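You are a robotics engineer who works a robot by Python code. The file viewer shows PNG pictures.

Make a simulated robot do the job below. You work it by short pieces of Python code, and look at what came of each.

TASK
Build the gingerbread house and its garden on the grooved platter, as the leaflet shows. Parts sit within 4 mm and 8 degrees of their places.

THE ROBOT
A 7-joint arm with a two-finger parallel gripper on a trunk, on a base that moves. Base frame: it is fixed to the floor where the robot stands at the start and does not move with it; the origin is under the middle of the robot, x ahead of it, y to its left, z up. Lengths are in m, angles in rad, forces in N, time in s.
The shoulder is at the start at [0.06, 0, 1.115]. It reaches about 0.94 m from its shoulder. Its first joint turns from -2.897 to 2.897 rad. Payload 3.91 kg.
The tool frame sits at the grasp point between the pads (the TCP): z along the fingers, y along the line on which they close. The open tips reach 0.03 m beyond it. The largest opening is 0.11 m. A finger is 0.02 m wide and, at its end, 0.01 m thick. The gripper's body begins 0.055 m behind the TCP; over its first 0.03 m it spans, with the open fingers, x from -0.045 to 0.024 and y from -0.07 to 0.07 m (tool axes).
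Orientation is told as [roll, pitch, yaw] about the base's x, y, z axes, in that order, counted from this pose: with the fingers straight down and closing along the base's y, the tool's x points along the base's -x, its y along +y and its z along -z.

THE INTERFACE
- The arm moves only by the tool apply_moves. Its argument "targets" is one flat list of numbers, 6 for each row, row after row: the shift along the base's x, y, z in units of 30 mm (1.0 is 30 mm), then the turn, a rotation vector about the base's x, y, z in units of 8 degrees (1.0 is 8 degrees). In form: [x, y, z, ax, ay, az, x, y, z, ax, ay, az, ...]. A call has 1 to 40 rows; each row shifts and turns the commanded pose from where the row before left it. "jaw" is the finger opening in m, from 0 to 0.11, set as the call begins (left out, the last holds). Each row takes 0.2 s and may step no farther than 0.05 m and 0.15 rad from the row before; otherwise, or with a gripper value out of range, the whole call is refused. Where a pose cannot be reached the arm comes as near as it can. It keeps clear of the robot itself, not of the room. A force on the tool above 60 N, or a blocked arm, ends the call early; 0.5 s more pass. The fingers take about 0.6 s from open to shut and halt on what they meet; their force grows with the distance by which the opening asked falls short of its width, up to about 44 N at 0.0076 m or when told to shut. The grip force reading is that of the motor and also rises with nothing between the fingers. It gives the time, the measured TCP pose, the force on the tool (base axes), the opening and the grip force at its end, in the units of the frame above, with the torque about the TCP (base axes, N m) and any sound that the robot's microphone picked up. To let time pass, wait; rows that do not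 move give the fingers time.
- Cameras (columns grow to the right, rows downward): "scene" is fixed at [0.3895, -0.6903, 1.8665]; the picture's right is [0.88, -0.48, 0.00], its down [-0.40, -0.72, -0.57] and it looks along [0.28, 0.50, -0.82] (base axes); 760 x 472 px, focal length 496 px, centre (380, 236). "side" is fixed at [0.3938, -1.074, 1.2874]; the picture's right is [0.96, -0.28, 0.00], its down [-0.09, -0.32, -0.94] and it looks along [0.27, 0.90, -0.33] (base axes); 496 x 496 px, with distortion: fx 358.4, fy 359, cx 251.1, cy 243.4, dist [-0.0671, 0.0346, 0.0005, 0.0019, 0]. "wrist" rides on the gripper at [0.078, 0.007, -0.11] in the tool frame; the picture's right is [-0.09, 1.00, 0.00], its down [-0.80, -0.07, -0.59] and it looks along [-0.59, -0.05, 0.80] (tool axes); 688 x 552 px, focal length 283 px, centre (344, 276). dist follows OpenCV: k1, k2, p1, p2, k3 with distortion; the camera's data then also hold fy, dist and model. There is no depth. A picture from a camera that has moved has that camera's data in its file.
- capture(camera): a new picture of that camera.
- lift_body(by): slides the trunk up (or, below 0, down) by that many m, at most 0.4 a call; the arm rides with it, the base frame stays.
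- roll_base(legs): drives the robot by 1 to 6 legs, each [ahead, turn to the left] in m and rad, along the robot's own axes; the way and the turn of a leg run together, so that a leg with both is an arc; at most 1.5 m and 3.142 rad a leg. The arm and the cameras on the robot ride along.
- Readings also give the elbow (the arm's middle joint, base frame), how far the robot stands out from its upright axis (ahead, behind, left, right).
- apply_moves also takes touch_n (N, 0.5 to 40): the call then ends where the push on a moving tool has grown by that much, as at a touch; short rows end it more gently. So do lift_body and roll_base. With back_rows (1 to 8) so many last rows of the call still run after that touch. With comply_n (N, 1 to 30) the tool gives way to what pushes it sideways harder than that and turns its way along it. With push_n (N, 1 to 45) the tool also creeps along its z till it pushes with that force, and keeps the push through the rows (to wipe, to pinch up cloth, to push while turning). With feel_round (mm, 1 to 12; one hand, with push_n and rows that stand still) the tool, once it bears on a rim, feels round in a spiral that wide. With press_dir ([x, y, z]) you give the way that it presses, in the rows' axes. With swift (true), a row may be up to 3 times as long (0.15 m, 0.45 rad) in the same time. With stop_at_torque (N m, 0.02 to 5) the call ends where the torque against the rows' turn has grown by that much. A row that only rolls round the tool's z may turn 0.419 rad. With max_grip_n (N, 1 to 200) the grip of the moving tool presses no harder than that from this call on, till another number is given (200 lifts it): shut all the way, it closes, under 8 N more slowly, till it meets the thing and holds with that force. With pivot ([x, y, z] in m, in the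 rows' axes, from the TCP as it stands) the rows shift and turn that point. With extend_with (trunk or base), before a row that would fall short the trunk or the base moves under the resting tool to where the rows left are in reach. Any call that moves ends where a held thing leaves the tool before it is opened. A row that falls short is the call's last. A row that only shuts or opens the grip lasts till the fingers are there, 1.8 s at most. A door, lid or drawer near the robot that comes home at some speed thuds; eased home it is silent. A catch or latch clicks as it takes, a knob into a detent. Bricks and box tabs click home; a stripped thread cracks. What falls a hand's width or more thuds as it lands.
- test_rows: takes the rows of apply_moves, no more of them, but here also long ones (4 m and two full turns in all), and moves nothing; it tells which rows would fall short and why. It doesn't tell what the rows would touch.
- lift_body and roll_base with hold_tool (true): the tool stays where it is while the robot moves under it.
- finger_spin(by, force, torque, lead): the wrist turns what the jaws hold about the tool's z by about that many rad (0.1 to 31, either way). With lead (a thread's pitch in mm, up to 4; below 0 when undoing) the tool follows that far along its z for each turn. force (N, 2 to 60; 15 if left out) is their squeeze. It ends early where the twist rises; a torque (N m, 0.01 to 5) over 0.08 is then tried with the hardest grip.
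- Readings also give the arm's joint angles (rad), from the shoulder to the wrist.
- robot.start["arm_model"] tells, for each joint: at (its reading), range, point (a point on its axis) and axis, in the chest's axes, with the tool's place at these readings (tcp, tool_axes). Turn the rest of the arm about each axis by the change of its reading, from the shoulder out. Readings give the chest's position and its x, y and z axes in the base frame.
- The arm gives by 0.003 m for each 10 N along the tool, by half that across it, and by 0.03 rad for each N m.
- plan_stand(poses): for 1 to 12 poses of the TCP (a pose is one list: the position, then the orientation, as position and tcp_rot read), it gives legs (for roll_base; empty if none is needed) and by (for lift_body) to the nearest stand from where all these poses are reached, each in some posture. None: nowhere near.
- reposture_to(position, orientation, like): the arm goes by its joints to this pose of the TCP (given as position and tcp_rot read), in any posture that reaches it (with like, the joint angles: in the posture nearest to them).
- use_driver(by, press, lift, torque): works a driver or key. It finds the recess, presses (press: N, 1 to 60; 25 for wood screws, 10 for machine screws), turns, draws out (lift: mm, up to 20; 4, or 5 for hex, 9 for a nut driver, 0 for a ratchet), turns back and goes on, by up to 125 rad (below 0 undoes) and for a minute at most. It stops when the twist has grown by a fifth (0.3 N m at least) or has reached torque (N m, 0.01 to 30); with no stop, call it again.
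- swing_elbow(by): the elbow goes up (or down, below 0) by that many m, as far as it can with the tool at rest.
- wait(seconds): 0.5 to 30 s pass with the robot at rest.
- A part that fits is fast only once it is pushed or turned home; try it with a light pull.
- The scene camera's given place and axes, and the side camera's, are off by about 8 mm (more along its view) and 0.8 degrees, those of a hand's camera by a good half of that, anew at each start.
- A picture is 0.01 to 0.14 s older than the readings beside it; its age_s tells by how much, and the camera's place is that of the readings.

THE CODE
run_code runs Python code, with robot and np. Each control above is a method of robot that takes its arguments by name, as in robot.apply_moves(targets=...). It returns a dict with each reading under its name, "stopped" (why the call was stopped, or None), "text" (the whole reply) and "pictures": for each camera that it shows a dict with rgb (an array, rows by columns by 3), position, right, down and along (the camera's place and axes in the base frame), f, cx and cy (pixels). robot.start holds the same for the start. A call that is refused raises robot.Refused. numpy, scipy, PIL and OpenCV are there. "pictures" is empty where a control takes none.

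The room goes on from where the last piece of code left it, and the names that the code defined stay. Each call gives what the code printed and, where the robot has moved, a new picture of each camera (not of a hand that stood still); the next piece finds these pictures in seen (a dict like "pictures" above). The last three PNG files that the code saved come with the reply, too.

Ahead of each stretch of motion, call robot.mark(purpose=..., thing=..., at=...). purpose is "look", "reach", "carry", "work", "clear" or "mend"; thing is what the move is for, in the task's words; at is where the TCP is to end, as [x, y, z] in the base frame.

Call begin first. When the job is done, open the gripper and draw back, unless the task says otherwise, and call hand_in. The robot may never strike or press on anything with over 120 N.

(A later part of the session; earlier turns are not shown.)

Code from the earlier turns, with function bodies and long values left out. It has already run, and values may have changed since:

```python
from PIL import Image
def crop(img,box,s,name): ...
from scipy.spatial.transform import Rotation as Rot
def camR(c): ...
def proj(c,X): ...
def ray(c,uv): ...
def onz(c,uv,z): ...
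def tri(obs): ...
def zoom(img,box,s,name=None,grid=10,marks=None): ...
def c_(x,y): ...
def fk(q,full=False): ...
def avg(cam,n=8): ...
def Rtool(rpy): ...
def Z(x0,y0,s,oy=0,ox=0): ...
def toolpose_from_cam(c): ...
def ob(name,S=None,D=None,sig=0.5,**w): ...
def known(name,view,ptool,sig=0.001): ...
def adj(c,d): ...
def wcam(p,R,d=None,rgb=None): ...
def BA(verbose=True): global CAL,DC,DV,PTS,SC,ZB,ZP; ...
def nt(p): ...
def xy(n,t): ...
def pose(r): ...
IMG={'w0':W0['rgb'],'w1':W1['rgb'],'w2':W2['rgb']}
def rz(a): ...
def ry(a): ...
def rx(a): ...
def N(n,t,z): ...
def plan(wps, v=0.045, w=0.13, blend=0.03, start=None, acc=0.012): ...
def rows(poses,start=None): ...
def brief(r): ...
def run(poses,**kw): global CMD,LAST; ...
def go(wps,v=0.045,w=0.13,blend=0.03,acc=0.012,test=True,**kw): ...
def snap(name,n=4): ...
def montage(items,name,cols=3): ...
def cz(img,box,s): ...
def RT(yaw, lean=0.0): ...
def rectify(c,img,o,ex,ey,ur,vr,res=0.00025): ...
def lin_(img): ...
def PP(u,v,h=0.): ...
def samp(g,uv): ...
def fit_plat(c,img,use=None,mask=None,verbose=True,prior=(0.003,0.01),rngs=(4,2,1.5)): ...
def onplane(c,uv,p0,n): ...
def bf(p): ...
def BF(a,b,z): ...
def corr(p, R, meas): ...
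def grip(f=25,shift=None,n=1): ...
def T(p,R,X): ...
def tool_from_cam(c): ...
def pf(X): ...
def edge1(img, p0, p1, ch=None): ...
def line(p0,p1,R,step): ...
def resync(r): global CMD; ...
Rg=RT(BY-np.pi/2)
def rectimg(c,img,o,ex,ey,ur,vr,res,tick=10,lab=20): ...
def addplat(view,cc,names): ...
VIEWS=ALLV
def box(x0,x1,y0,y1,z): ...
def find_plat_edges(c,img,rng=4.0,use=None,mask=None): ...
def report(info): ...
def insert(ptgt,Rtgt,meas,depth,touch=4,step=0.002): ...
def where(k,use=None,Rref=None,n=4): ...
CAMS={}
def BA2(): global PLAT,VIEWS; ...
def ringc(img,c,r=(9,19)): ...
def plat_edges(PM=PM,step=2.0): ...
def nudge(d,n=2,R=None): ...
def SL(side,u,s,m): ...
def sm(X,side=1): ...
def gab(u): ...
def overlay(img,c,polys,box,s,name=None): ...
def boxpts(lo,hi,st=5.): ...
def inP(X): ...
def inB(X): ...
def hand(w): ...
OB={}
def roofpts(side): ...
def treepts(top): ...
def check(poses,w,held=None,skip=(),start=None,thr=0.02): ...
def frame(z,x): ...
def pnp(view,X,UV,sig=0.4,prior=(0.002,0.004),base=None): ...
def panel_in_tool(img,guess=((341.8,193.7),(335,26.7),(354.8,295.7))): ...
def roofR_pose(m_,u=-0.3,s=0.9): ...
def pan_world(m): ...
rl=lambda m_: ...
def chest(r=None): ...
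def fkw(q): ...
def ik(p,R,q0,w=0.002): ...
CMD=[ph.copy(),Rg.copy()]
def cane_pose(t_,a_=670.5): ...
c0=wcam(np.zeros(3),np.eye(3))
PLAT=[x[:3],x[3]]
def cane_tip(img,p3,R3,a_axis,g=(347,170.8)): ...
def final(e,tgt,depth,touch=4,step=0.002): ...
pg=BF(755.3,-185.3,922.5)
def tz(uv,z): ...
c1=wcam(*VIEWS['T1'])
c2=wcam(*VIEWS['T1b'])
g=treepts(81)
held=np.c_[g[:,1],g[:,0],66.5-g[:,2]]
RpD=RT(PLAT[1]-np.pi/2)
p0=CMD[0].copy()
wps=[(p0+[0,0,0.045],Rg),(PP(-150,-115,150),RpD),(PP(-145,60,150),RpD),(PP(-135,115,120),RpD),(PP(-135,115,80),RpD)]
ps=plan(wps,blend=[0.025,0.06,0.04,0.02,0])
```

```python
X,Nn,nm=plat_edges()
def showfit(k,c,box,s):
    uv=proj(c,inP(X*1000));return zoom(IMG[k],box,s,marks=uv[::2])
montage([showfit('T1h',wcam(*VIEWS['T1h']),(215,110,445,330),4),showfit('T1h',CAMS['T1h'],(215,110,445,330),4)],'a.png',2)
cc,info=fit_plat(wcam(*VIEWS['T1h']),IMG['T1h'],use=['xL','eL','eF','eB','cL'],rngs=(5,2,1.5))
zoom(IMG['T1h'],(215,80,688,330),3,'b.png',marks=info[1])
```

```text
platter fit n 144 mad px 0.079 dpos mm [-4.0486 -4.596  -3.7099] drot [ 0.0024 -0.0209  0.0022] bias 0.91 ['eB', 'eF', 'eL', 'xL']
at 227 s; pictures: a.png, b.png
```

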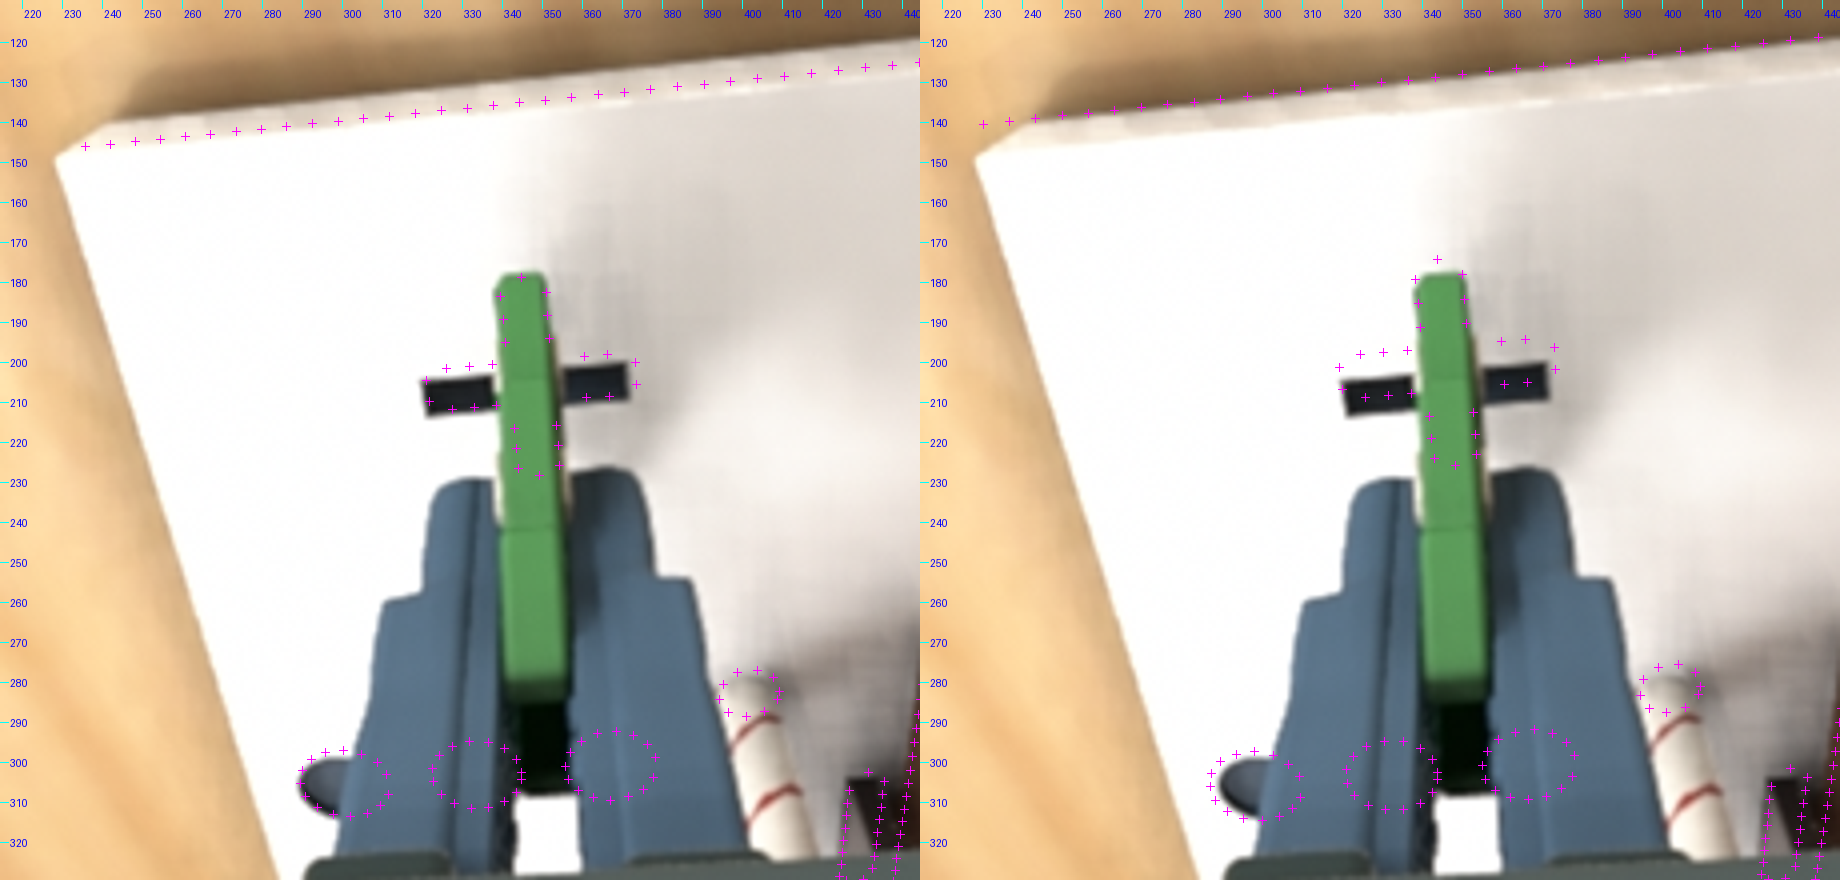

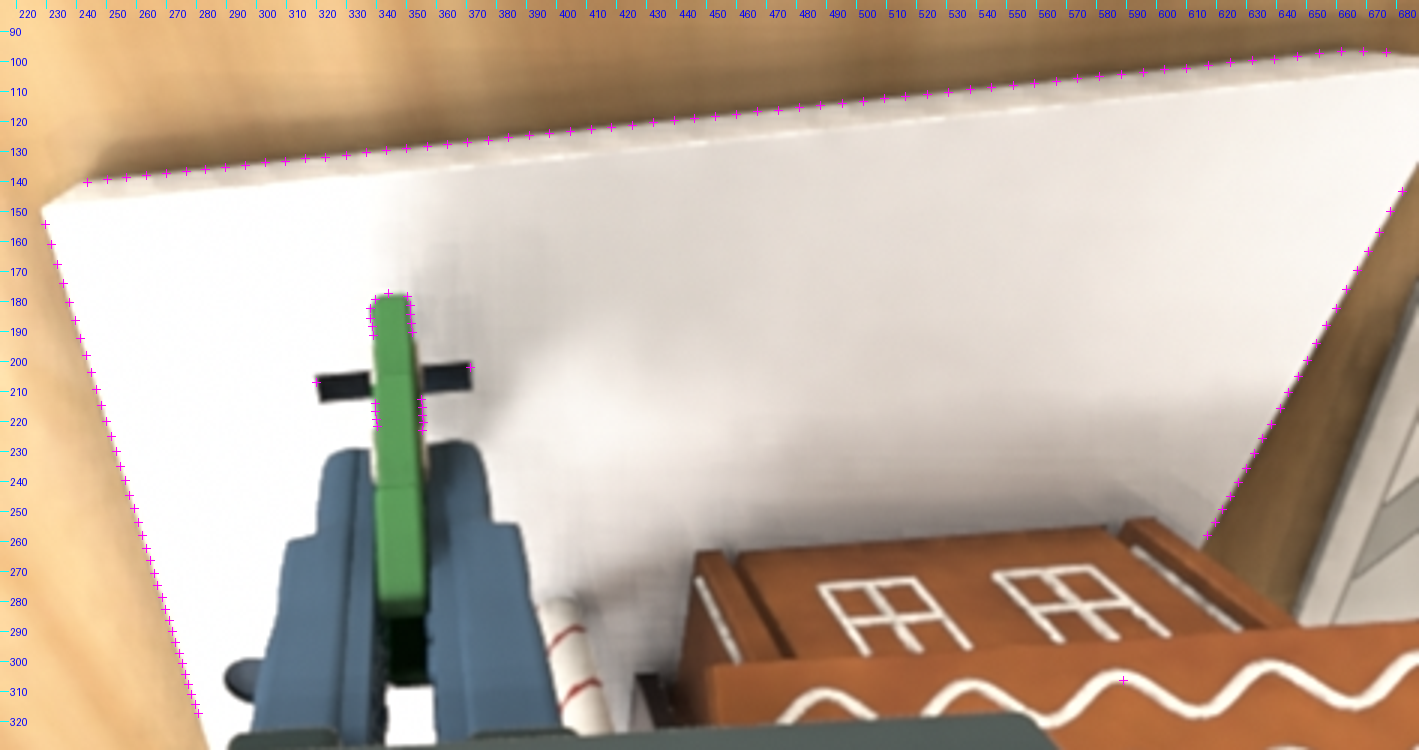

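```python
print(sorted(set(map(str,nm))))
MK=np.zeros((552,688),bool);MK[165:335,333:359]=True;MK[220:335,312:385]=True;MK[250:335,296:404]=True
def where2(k,use,Rref=None,mask=MK,new=True,rngs=(4,2,1.5),prior=(0.002,0.005)):
    if new: snap(k,4)
    cc,info=fit_plat(wcam(*VIEWS[k]),IMG[k],use=use,mask=mask,rngs=rngs,verbose=False,prior=prior);p,R=tool_from_cam(cc)
    e=info[4];print(k,'n',len(e),sorted(set(map(str,info[3]))),'mad',round(np.median(abs(e)),2),'d',info[5][:3]*1000,'bias',info[5][6].round(2),'tool in platter',pf(p)[0],None if Rref is None else Rot.from_matrix(R@Rref.T).as_rotvec())
    CAMS[k]=cc;INFO[k]=info;return p,R
INFO={}
m=where2('T1h',['xL','eF','eB'],RpD,new=False)
print('foot',pf(T(*m,[[17.25,0,66.5],[-17.25,0,66.5],[0,0,66.5]])))
print('reading',pf(VIEWS['T1h'][0]))
montage([showfit('T1h',CAMS['T1h'],(215,110,445,330),4),zoom(IMG['T1h'],(215,110,445,330),4,marks=INFO['T1h'][1])],'a.png',2)
```

```text
['L1', 'L2', 'L3', 'R1', 'R2', 'R3', 'cL', 'cR', 'door', 'eB', 'eF', 'eL', 'eR', 'gF', 'gR', 'wL', 'wR', 'xL', 'xR']
T1h n 81 ['eB', 'eF', 'xL'] mad 0.06 d [ 0.2345  1.0433 -0.5203] bias -0.5 tool in platter [-133.3996  114.2723   80.3014] [ 0.003  -0.0085 -0.0033]
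foot [[-132.7937  131.7641   13.8674]
 [-132.9077   97.2645   13.7409]
 [-132.8507  114.5143   13.8041]]
reading [[-134.1158  113.1424   80.8991]]
at 227 s; pictures: a.png
```

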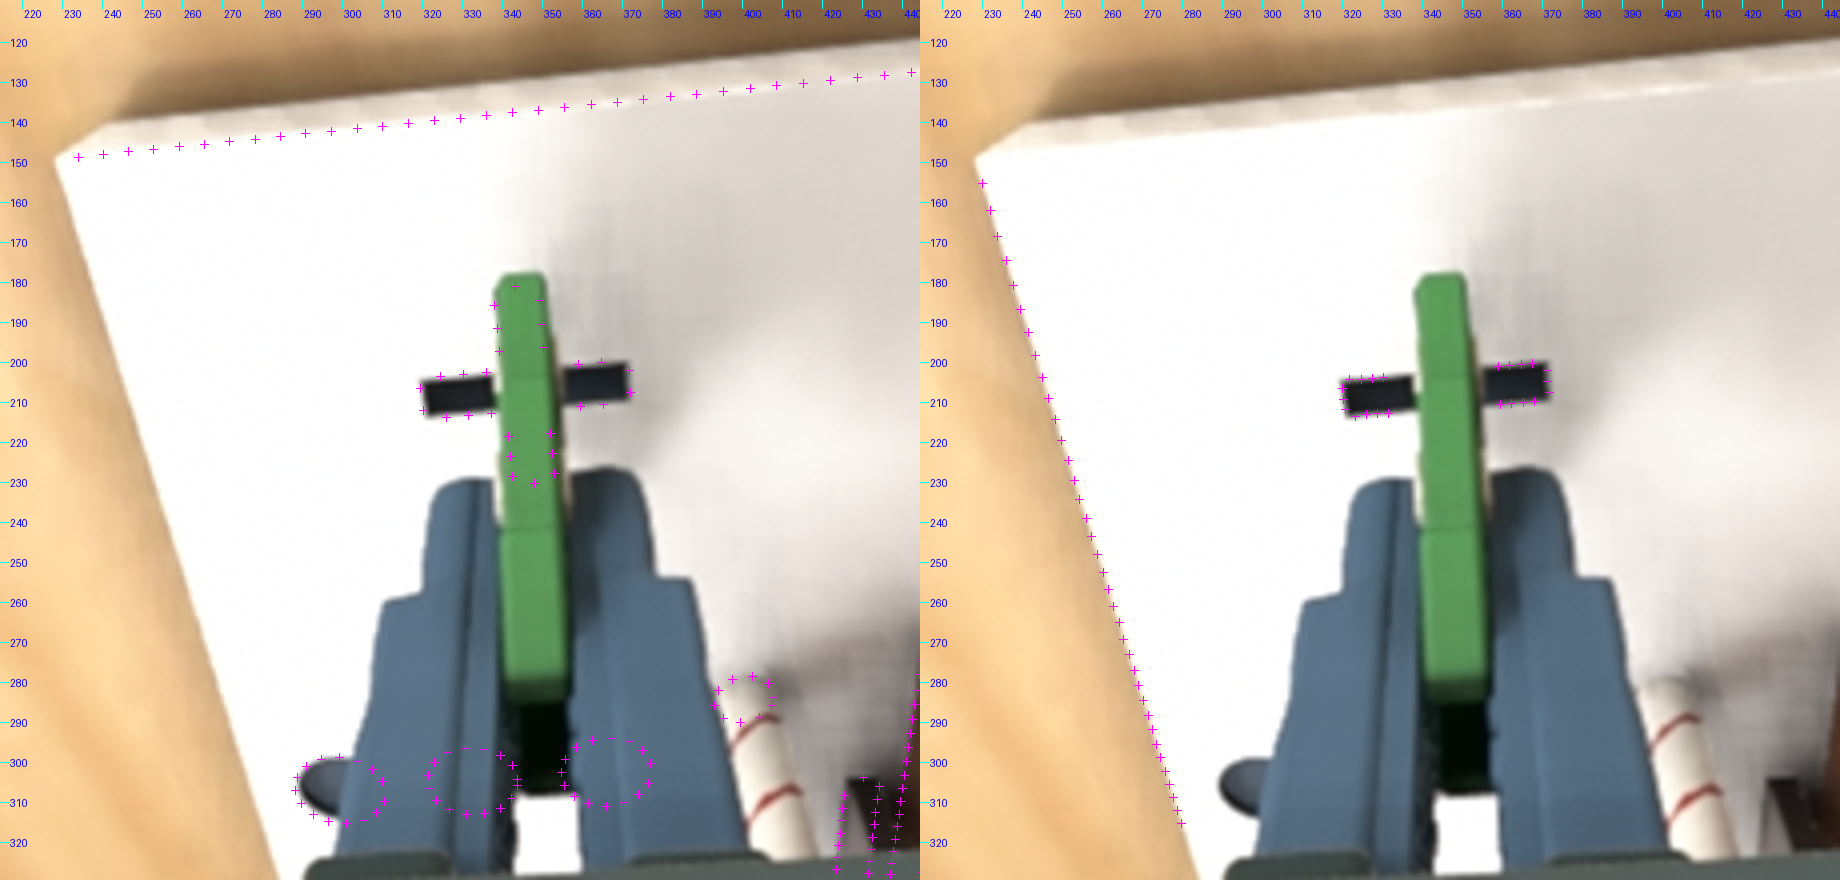

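```python
img=IMG['T1h']
a=edge1(img,(316,209.3),(325,208.6));b=edge1(img,(368,205),(377,204.3));print(a,b,tz(a,80.3),tz(b,80.3),(tz(a,80.3)+tz(b,80.3))/2)
for row,z in[(186,40),(200,27),(250,-2),(270,-10)]:
    l=edge1(img,(333,row),(344,row));r_=edge1(img,(346,row),(359,row));print(row,l,r_,tz(l,z)[:2],tz(r_,z)[:2])
print(proj(c0,np.array([[0,0,66.5],[17,0,66.5],[0,0,80],[31,0,46]])/1000), c0['position'])
overlay(img,c0,[np.array([[17.25,3,66.5],[17.25,-3,66.5],[-17.25,-3,66.5],[-17.25,3,66.5],[17.25,3,66.5]])/1000,np.array([[30,3,48],[30,-3,48],[8.3,-3,-14.4],[8.3,3,-14.4],[30,3,48]])/1000],(310,165,385,310),8,'a.png')
```

```text
[320.3822 208.9592] [371.4918 204.7284] [  0.569  -20.3402  80.3   ] [ 0.6142 15.7422 80.3   ] [ 0.5916 -2.299  80.3   ]
186 [338.1629 186.    ] [351.6185 186.    ] [29.387  -3.7089] [28.7722  3.3822]
200 [339.1989 200.    ] [353.7556 200.    ] [26.7585 -3.123 ] [26.1365  4.0911]
250 [339.6707 250.    ] [354.3138 250.    ] [15.3695 -3.3897] [14.8299  3.0159]
270 [340.6777 270.    ] [358.1626 270.    ] [10.2495 -3.2919] [9.6298 4.1468]
[[349.2315 215.6947]
 [347.1097 190.6565]
 [349.1226 207.5554]
 [344.9526 178.7082]] [ 0.0797  0.0053 -0.1087]
at 227 s; pictures: a.png
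```

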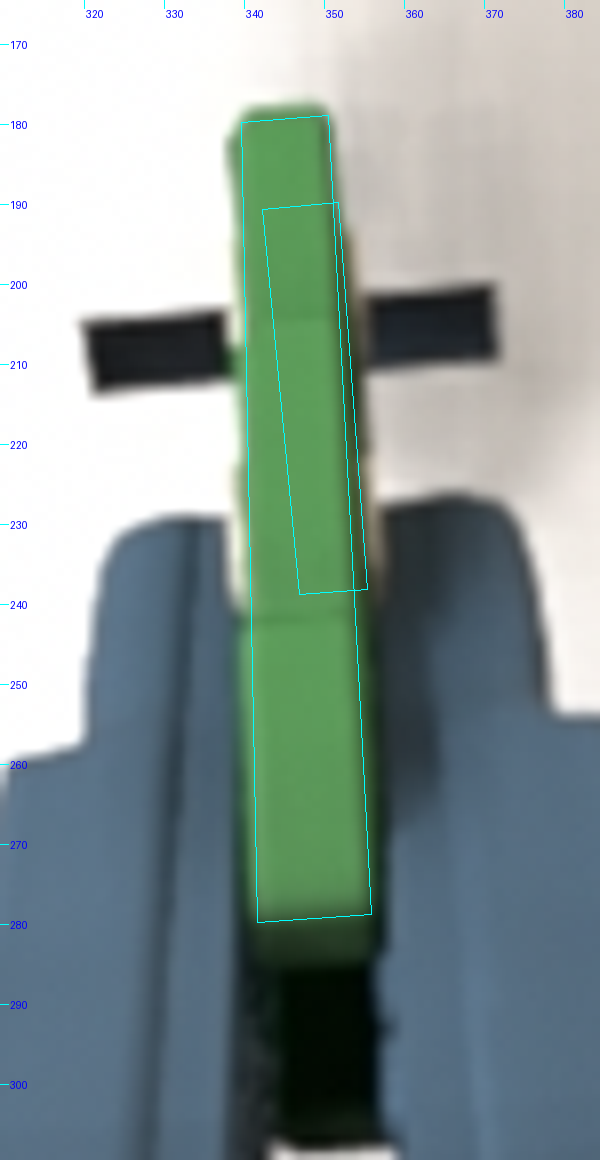

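```python
r=nudge([-2.1,0,-10.5],3)
m=where2('T1i',['xL','eF'],RpD)
e=pf(T(*m,[[0.4,0,66.5]]))[0];print('foot',e,'reading',pf(VIEWS['T1i'][0]))
zoom(IMG['T1i'],(300,165,395,310),6,'a.png',marks=INFO['T1i'][1])
```

```text
t 228.3 p [0.5769 0.3908 0.9453] rpy [0.003, 0.003, -1.654] F [0.2, -0.2, -0.4] T [0.01, -0.01, 0.04] w 0.0064 38.0 err [ 0.9263 -0.59    0.4991] [ 0.0027 -0.0032 -0.0033] q [-0.929, 1.107, 0.052, 0.974, -0.056, 1.058, 2.789] stop None
T1i n 44 ['eF', 'xL'] mad 0.04 d [ 0.2411  0.0216 -0.7569] bias -0.31 tool in platter [-135.655   114.6745   69.1236] [ 0.004  -0.0053 -0.003 ]
foot [-135.3231  115.3645    2.6268] reading [[-136.1296  114.4859   69.9991]]
at 228 s; pictures: scene, wrist, side, a.png
```

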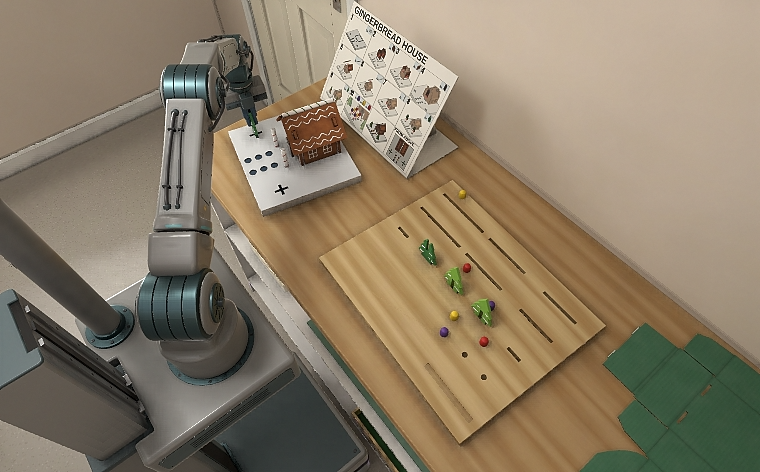

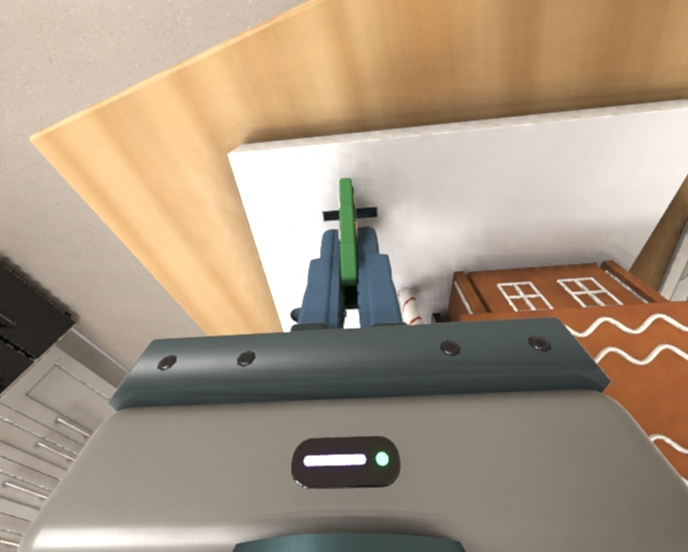

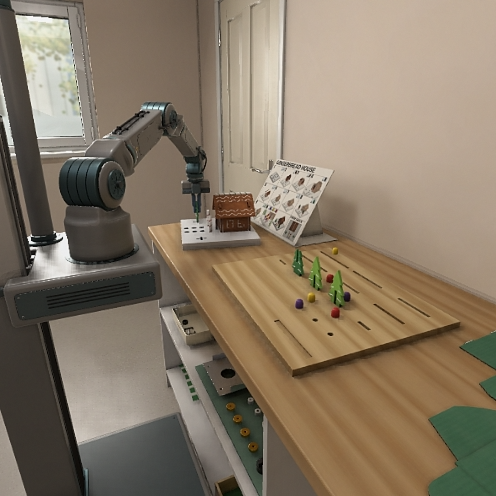

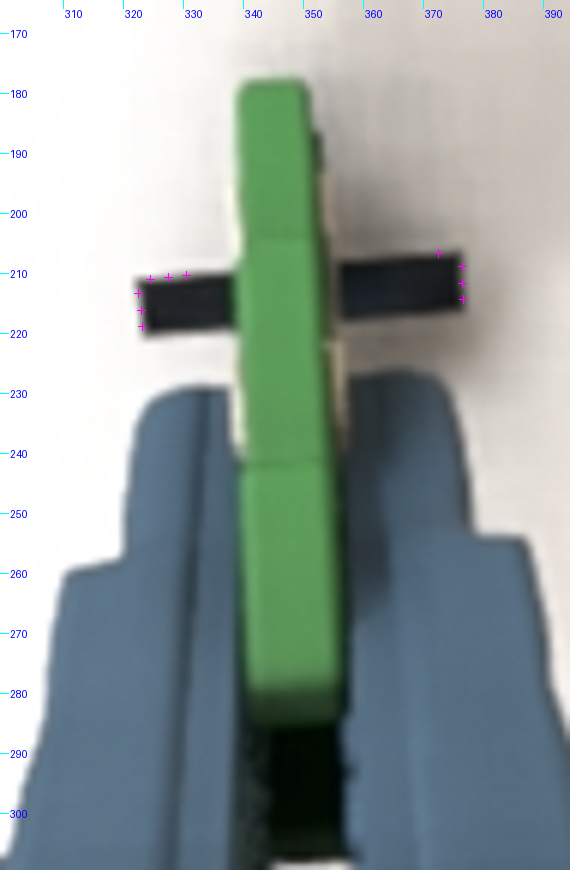

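```python
img=IMG['T1i']
a=edge1(img,(318,215.8),(328,215.1));b=edge1(img,(372,211.7),(381,211));print((tz(a,69.3)+tz(b,69.3))/2)
r=final(e,(-135.1,115.2),0.021,touch=4)
print(pf(pose(r)[0]))
snap('T1j');zoom(IMG['T1j'],(300,165,395,310),6,'a.png')
```

```text
[ 0.3498  0.2904 69.3   ]
t 231.4 p [0.5778 0.3906 0.9261] rpy [0.001, 0.002, -1.654] F [-1.3, 0.2, 0.8] T [-0.02, 0.02, 0.03] w 0.0064 37.8 err [0. 0. 0.] [0. 0. 0.] q [-0.929, 1.134, 0.049, 0.974, -0.052, 1.03, 2.786] stop stopped in row 12: the force on the tool changed by as much as was asked; the commanded pose now lies on the row's line, as far along as the tool got
   ["stopped in row 12: the force on the tool changed by as much as was asked; the commanded pose now lies on the row's line, as far along as the tool got"]
[[-135.2165  114.3584   50.7991]]
at 231 s; pictures: scene, wrist, side, a.png
```

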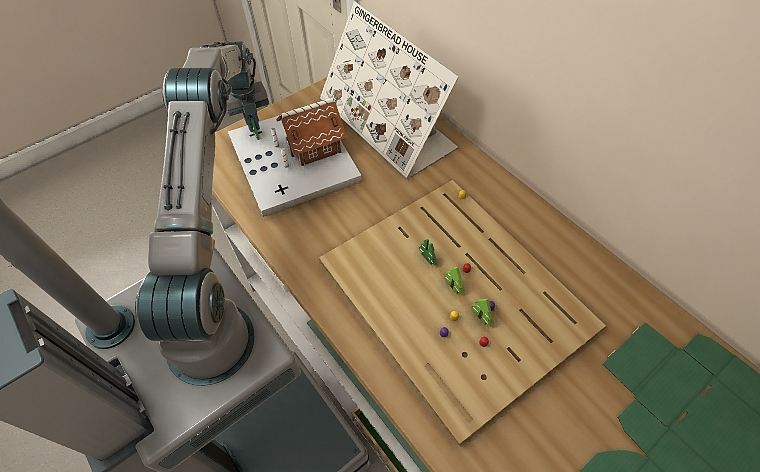

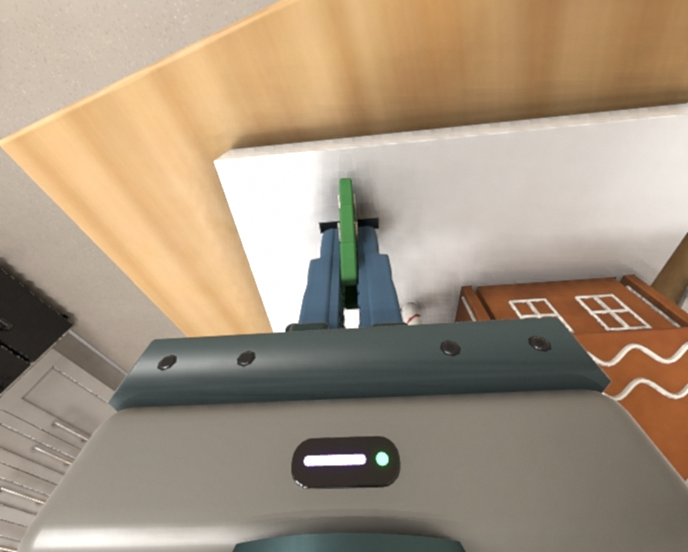

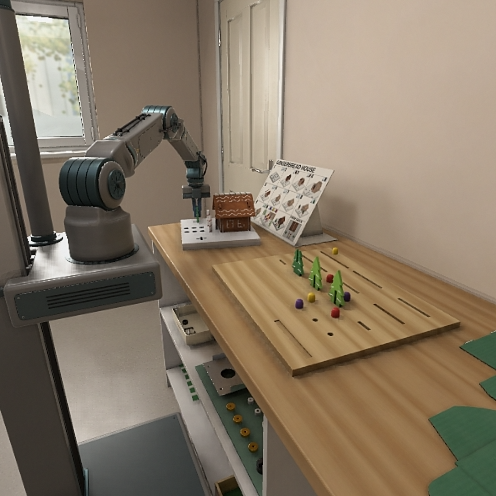

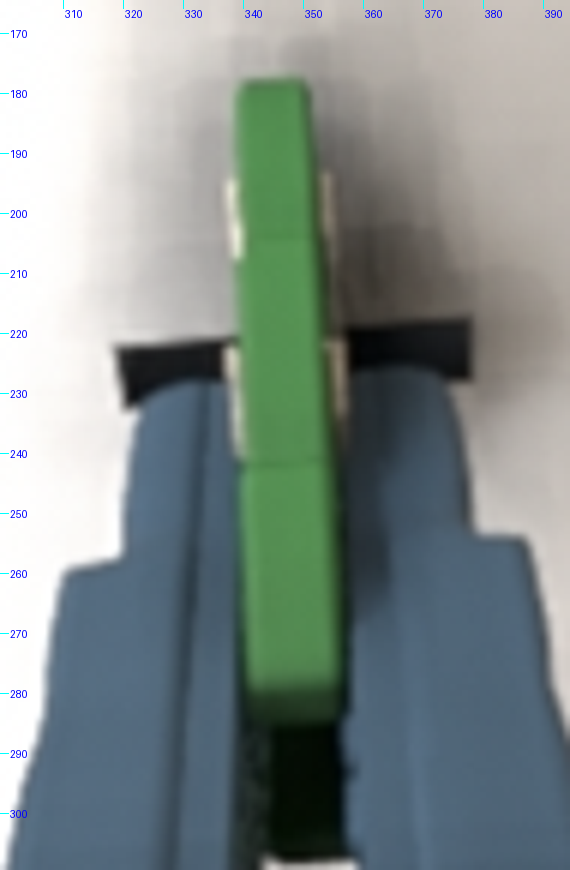

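```python
p0=CMD[0].copy()
robot.mark(purpose='clear',thing='first dark tree half',at=list(map(float,p0+[0,0,0.07])))
r=run([(CMD[0],CMD[1])]*2,jaw=0.026)
snap('T1k')
g=treepts(81);OB['dL']=inP(np.c_[g[:,0]-135,g[:,1]+115,g[:,2]-15.7])
ph=BF(755.5,-280.5,978)
robot.mark(purpose='reach',thing='second dark tree half',at=list(map(float,BF(755.5,-280.5,922.5))))
wps=[(p0+[0,0,0.075],CMD[1]),(PP(-150,0,135),RpD),(PP(-130,-130,135),RpD),(ph+[0,0,0.025],Rg),(ph,Rg)]
bl=[0.025,0.06,0.06,0.02,0]
ps=plan(wps,blend=bl);print(len(ps));check(ps,26,thr=0.025)
zoom(IMG['T1k'],(300,165,395,310),6,'a.png')
```

```text
t 232.8 p [0.5773 0.3902 0.9256] rpy [0.001, 0.002, -1.654] F [-0.3, 0.1, 0.8] T [0.0, 0.01, 0.01] w 0.0255 0.0 err [-0.5 -0.4 -0.5] [0. 0. 0.] q [-0.929, 1.134, 0.049, 0.977, -0.052, 1.028, 2.787] stop None
   ['mean force: [-0.13, 0.01, -0.05]']
21
clearances <25mm: {'platter': (np.float64(23.5), 'row 1/21', array([-10., -20.,  30.])), 'd2': (np.float64(14.2), 'row 21/21', array([-6., 13., 30.])), 'dL': (np.float64(9.8), 'row 1/21', array([-4., 13., -9.]))}
at 233 s; pictures: scene, wrist, side, a.png
```

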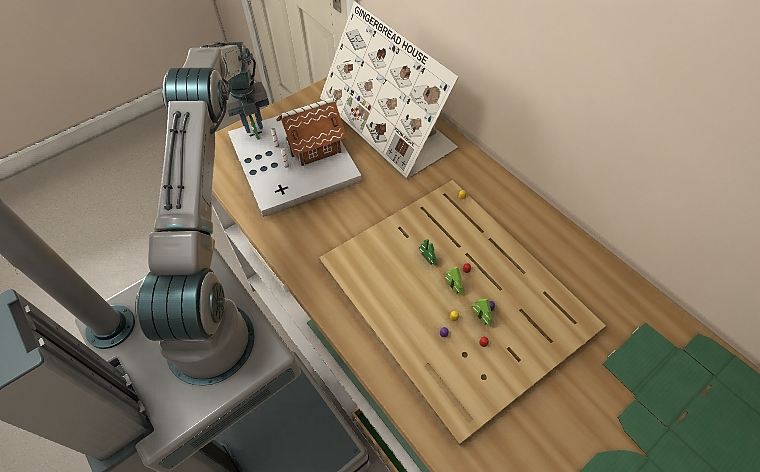

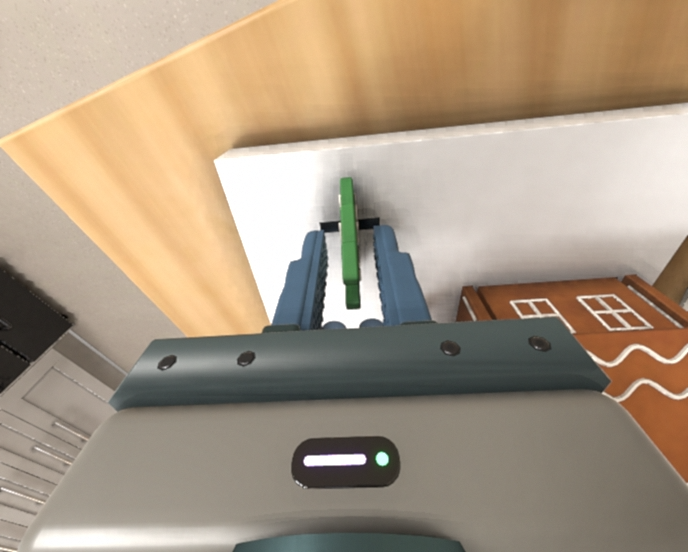

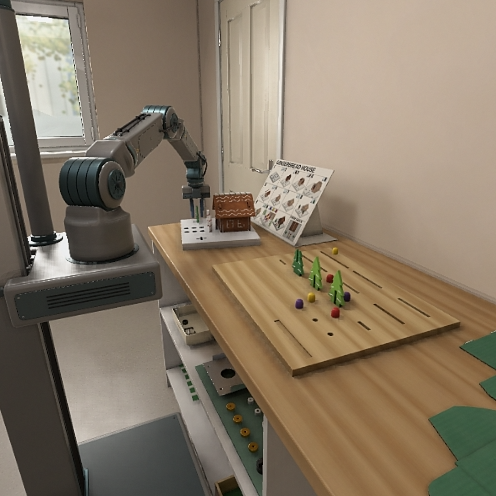

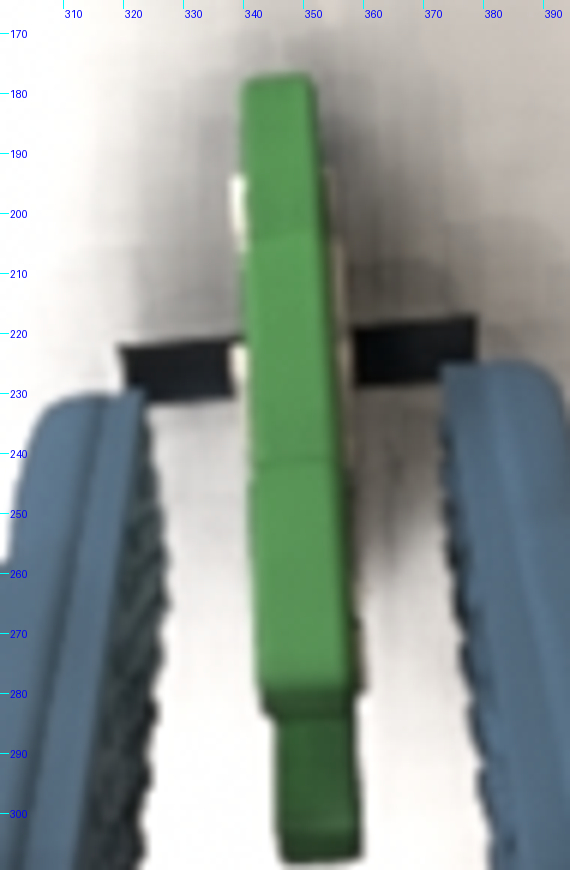

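```python
r=go(wps,blend=bl)
snap('T2');c=wcam(*VIEWS['T2']);print(bf(VIEWS['T2'][0]))
zoom(IMG['T2'],(310,135,390,335),6,'a.png')
```

```text
t 237.4 p [ 0.7817 -0.2053  0.9794] rpy [0.003, 0.0, -1.47] F [-0.9, 0.5, -0.1] T [-0.01, -0.03, 0.01] w 0.0255 0.0 err [ 2.1751 -0.8459  1.4   ] [ 0.0003 -0.003   0.0018] q [0.162, 0.646, 0.042, 1.819, -0.04, 0.677, 1.529] stop None
[ 757.5809 -281.5567  979.4   ]
at 237 s; pictures: scene, wrist, side, a.png
```

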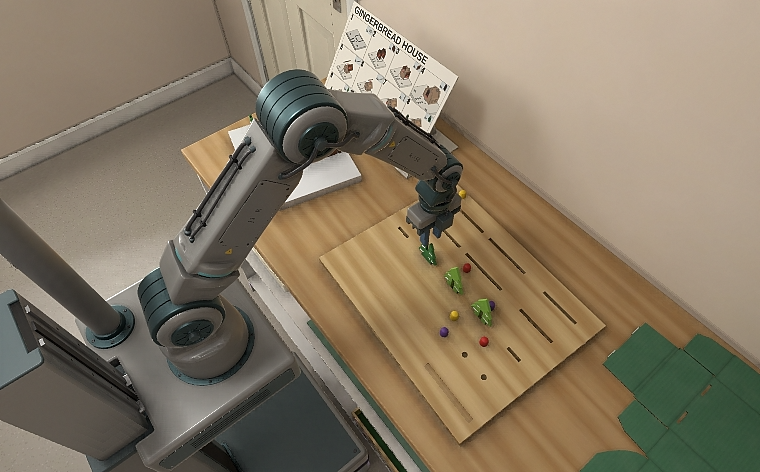

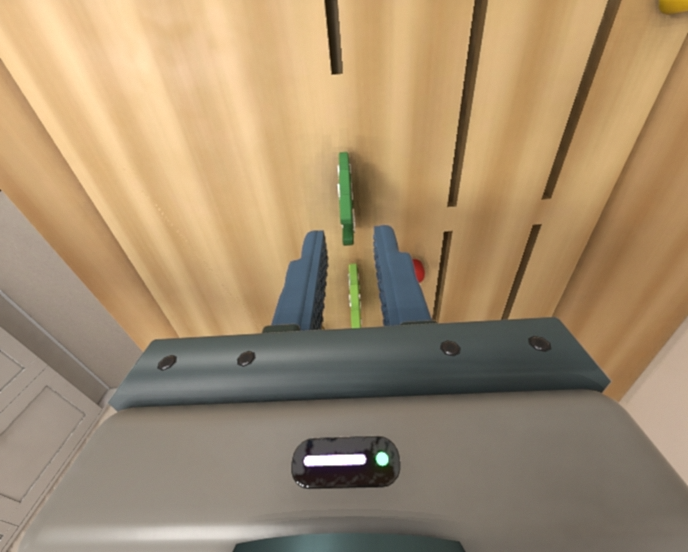

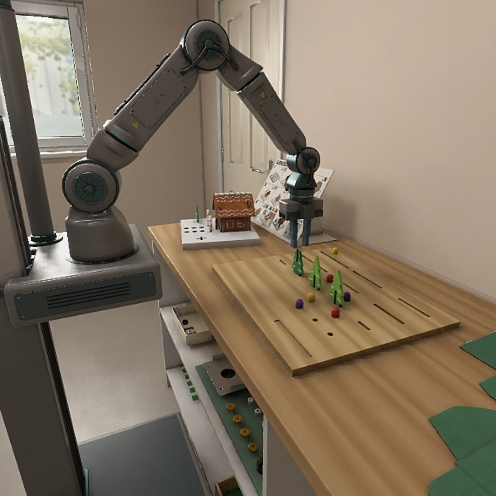

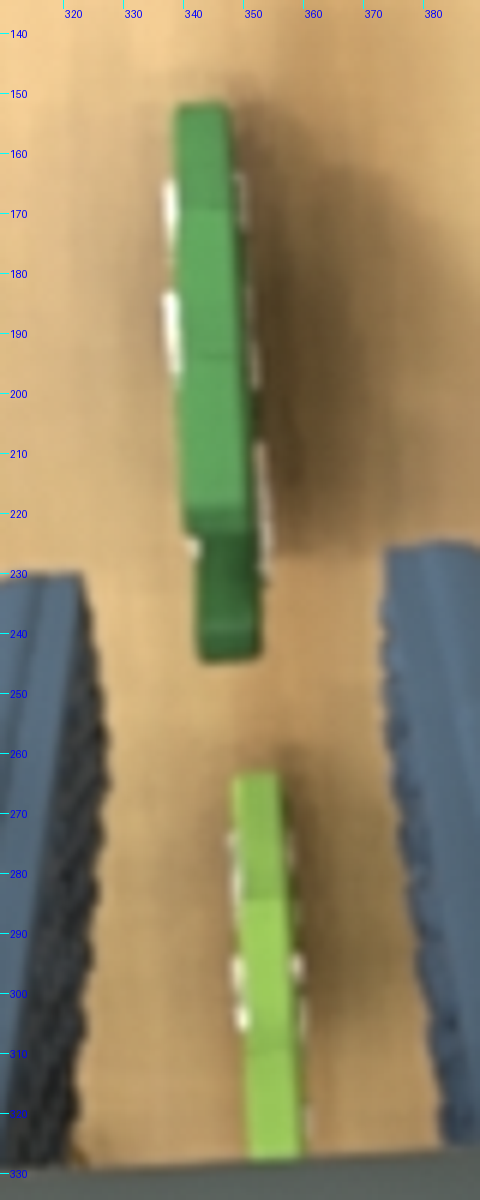

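```python
for nm_,uv,z in [('crown',(343.2,151.4),.877),('nearprong out',(345.3,218.6),.937),('nearprong in',(345.4,223.1),.937),('far in',(347.7,238.7),.937),('far out',(347.7,244.6),.937),('l1 crown',(352.2,263.2),.877)]:
    print(nm_,bf(onz(c,uv,z)))
pg=BF(755.4,-279.7,922.5)
check(plan([(pg,Rg)]),26,skip=['d2'])
r=go([(pg,Rg)],v=0.02,acc=0.008)
snap('T2b');print(bf(VIEWS['T2b'][0]))
r=grip(25)
snap('T2c');print(bf(VIEWS['T2c'][0]))
montage([zoom(IMG[k],(310,165,390,320),6) for k in('T1c','T2c')],'a.png',2)
```

```text
crown [ 756.3418 -249.3191  877.    ]
nearprong out [ 756.0151 -272.2001  937.    ]
nearprong in [ 755.832  -275.0343  937.    ]
far in [ 756.3439 -285.4292  937.    ]
far out [ 756.0157 -289.5195  937.    ]
l1 crown [ 755.9728 -343.7888  877.    ]
clearances <20mm: {}
t 239.1 p [ 0.779  -0.2059  0.9237] rpy [0.003, 0.0, -1.47] F [0.2, -0.1, -0.1] T [0.02, -0.02, -0.02] w 0.0255 0.0 err [-0.3463 -2.232   1.2   ] [ 0.0003 -0.003   0.0018] q [0.152, 0.75, 0.03, 1.826, -0.038, 0.564, 1.529] stop None
[ 754.8348 -281.8869  923.7   ]
t 240.2 p [ 0.7792 -0.2056  0.9232] rpy [0.003, 0.0, -1.47] F [0.4, -0.1, -0.1] T [0.0, -0.02, 0.0] w 0.0065 38.9 err [-0.1463 -1.932   0.7   ] [ 0.0003 -0.003   0.0018] q [0.15, 0.752, 0.03, 1.824, -0.038, 0.564, 1.529] stop None
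   ['mean force: [0.19, -0.22, 0.07]']
[ 755.0635 -281.6081  923.2   ]
at 240 s; pictures: scene, wrist, side, a.png
```

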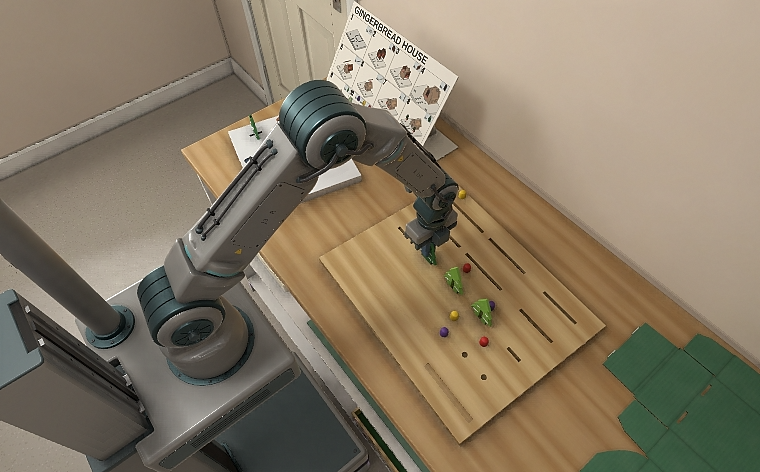

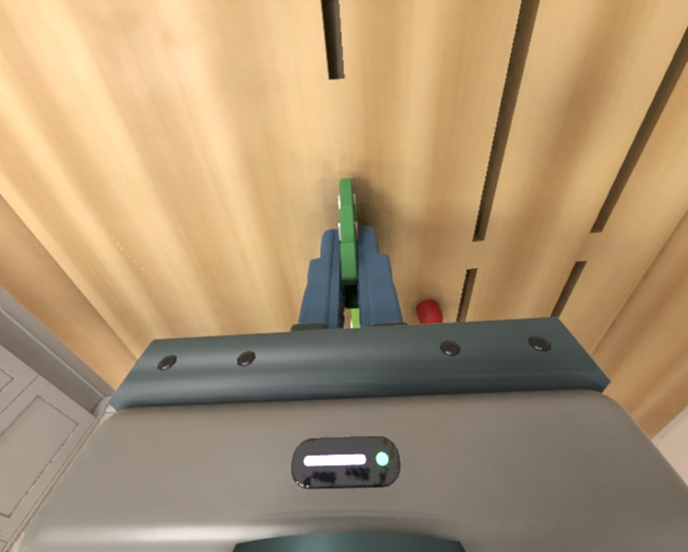

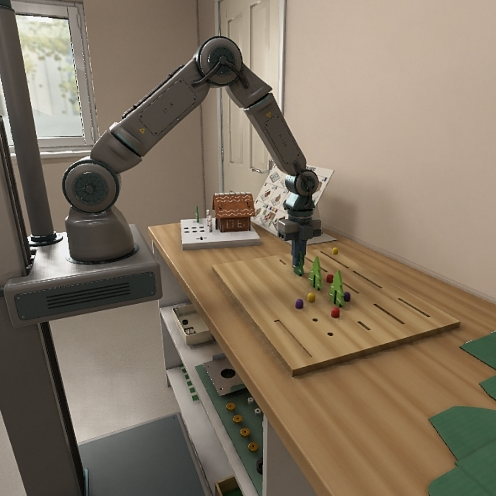

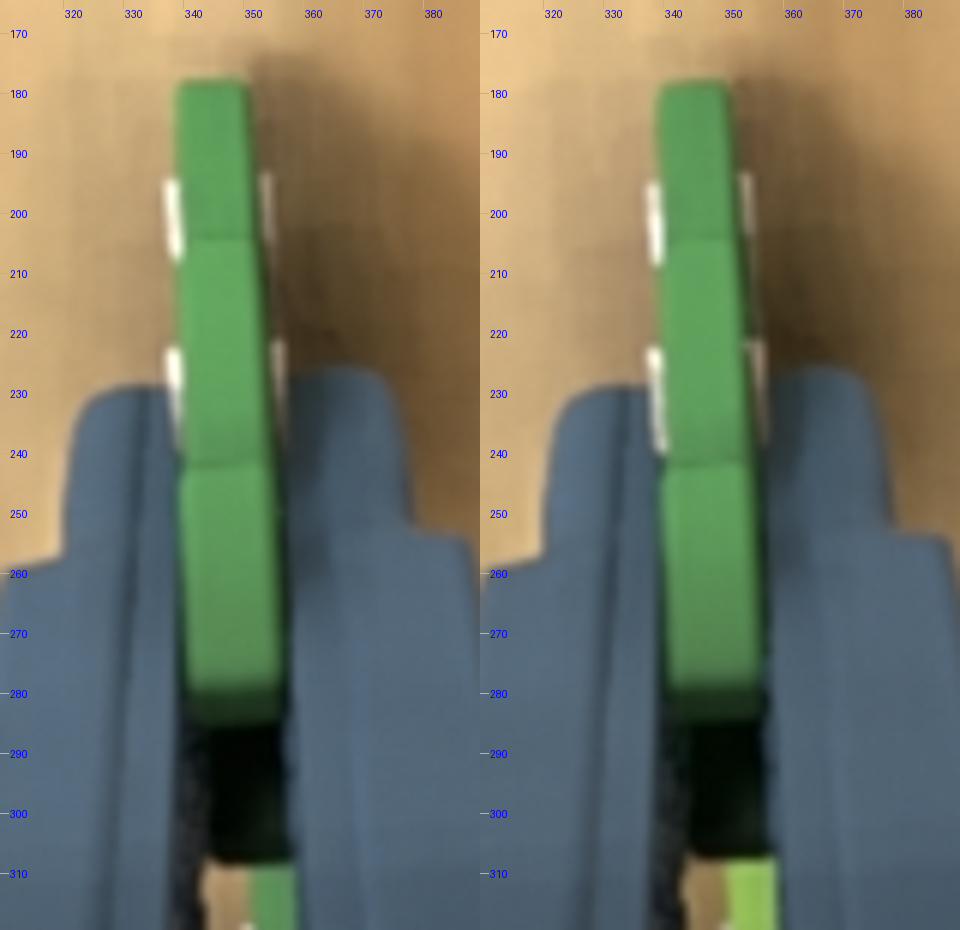

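```python
p0=CMD[0].copy()
robot.mark(purpose='carry',thing='second dark tree half to the right cross slot',at=list(map(float,PP(-135,-115,51))))
wps=[(p0+[0,0,0.055],Rg),(PP(-135,-135,112),RpD),(PP(-135,-115,79),RpD)]
bl=[0.03,0.03,0]
ps=plan(wps,blend=bl);check(ps,7,held=held,skip=['d2','board'],thr=0.03)
check([(PP(-135,-115,51),RpD)],26,skip=['d2'],start=ps[-1],thr=0.04)
r=go(wps,blend=bl)
del OB['d2']
m=where2('T2h',['xR','eF','eR','R2','R3'],RpD)
e=pf(T(*m,[[0.4,0,67]]))[0];print('foot',e,'reading',pf(VIEWS['T2h'][0]))
montage([showfit('T2h',CAMS['T2h'],(215,110,445,330),4),zoom(IMG['T2h'],(215,110,445,330),4,marks=INFO['T2h'][1])],'a.png',2)
```

```text
clearances <30mm: {'platter': (np.float64(12.6), 'row 15/15', array([-10.,   0.,  66.]))}
clearances <40mm: {'platter': (np.float64(21.1), 'row 1/1', array([10., 20., 30.])), 'roofR': (np.float64(35.3), 'row 1/1', array([ 98.,  28., -92.])), 'rod': (np.float64(37.7), 'row 1/1', array([ 98.,  28., -92.]))}
t 243.7 p [0.5577 0.1629 0.9537] rpy [-0.005, -0.002, -1.647] F [0.0, 0.2, -0.2] T [-0.01, -0.03, 0.01] w 0.0065 39.5 err [-1.9963  0.9429 -0.6009] [-0.0016  0.0051  0.0037] q [-0.778, 0.641, -0.007, 1.936, 0.014, 0.569, 2.562] stop None
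T2h n 168 ['R2', 'R3', 'eF', 'eR', 'xR'] mad 0.07 d [-1.6758  1.6478 -0.5138] bias -0.47 tool in platter [-137.6451 -113.2116   78.2003] [-0.0065 -0.0013  0.0097]
foot [-137.5241 -113.2388   11.1993] reading [[-137.0653 -114.2195   78.3991]]
at 244 s; pictures: scene, wrist, side, a.png
```

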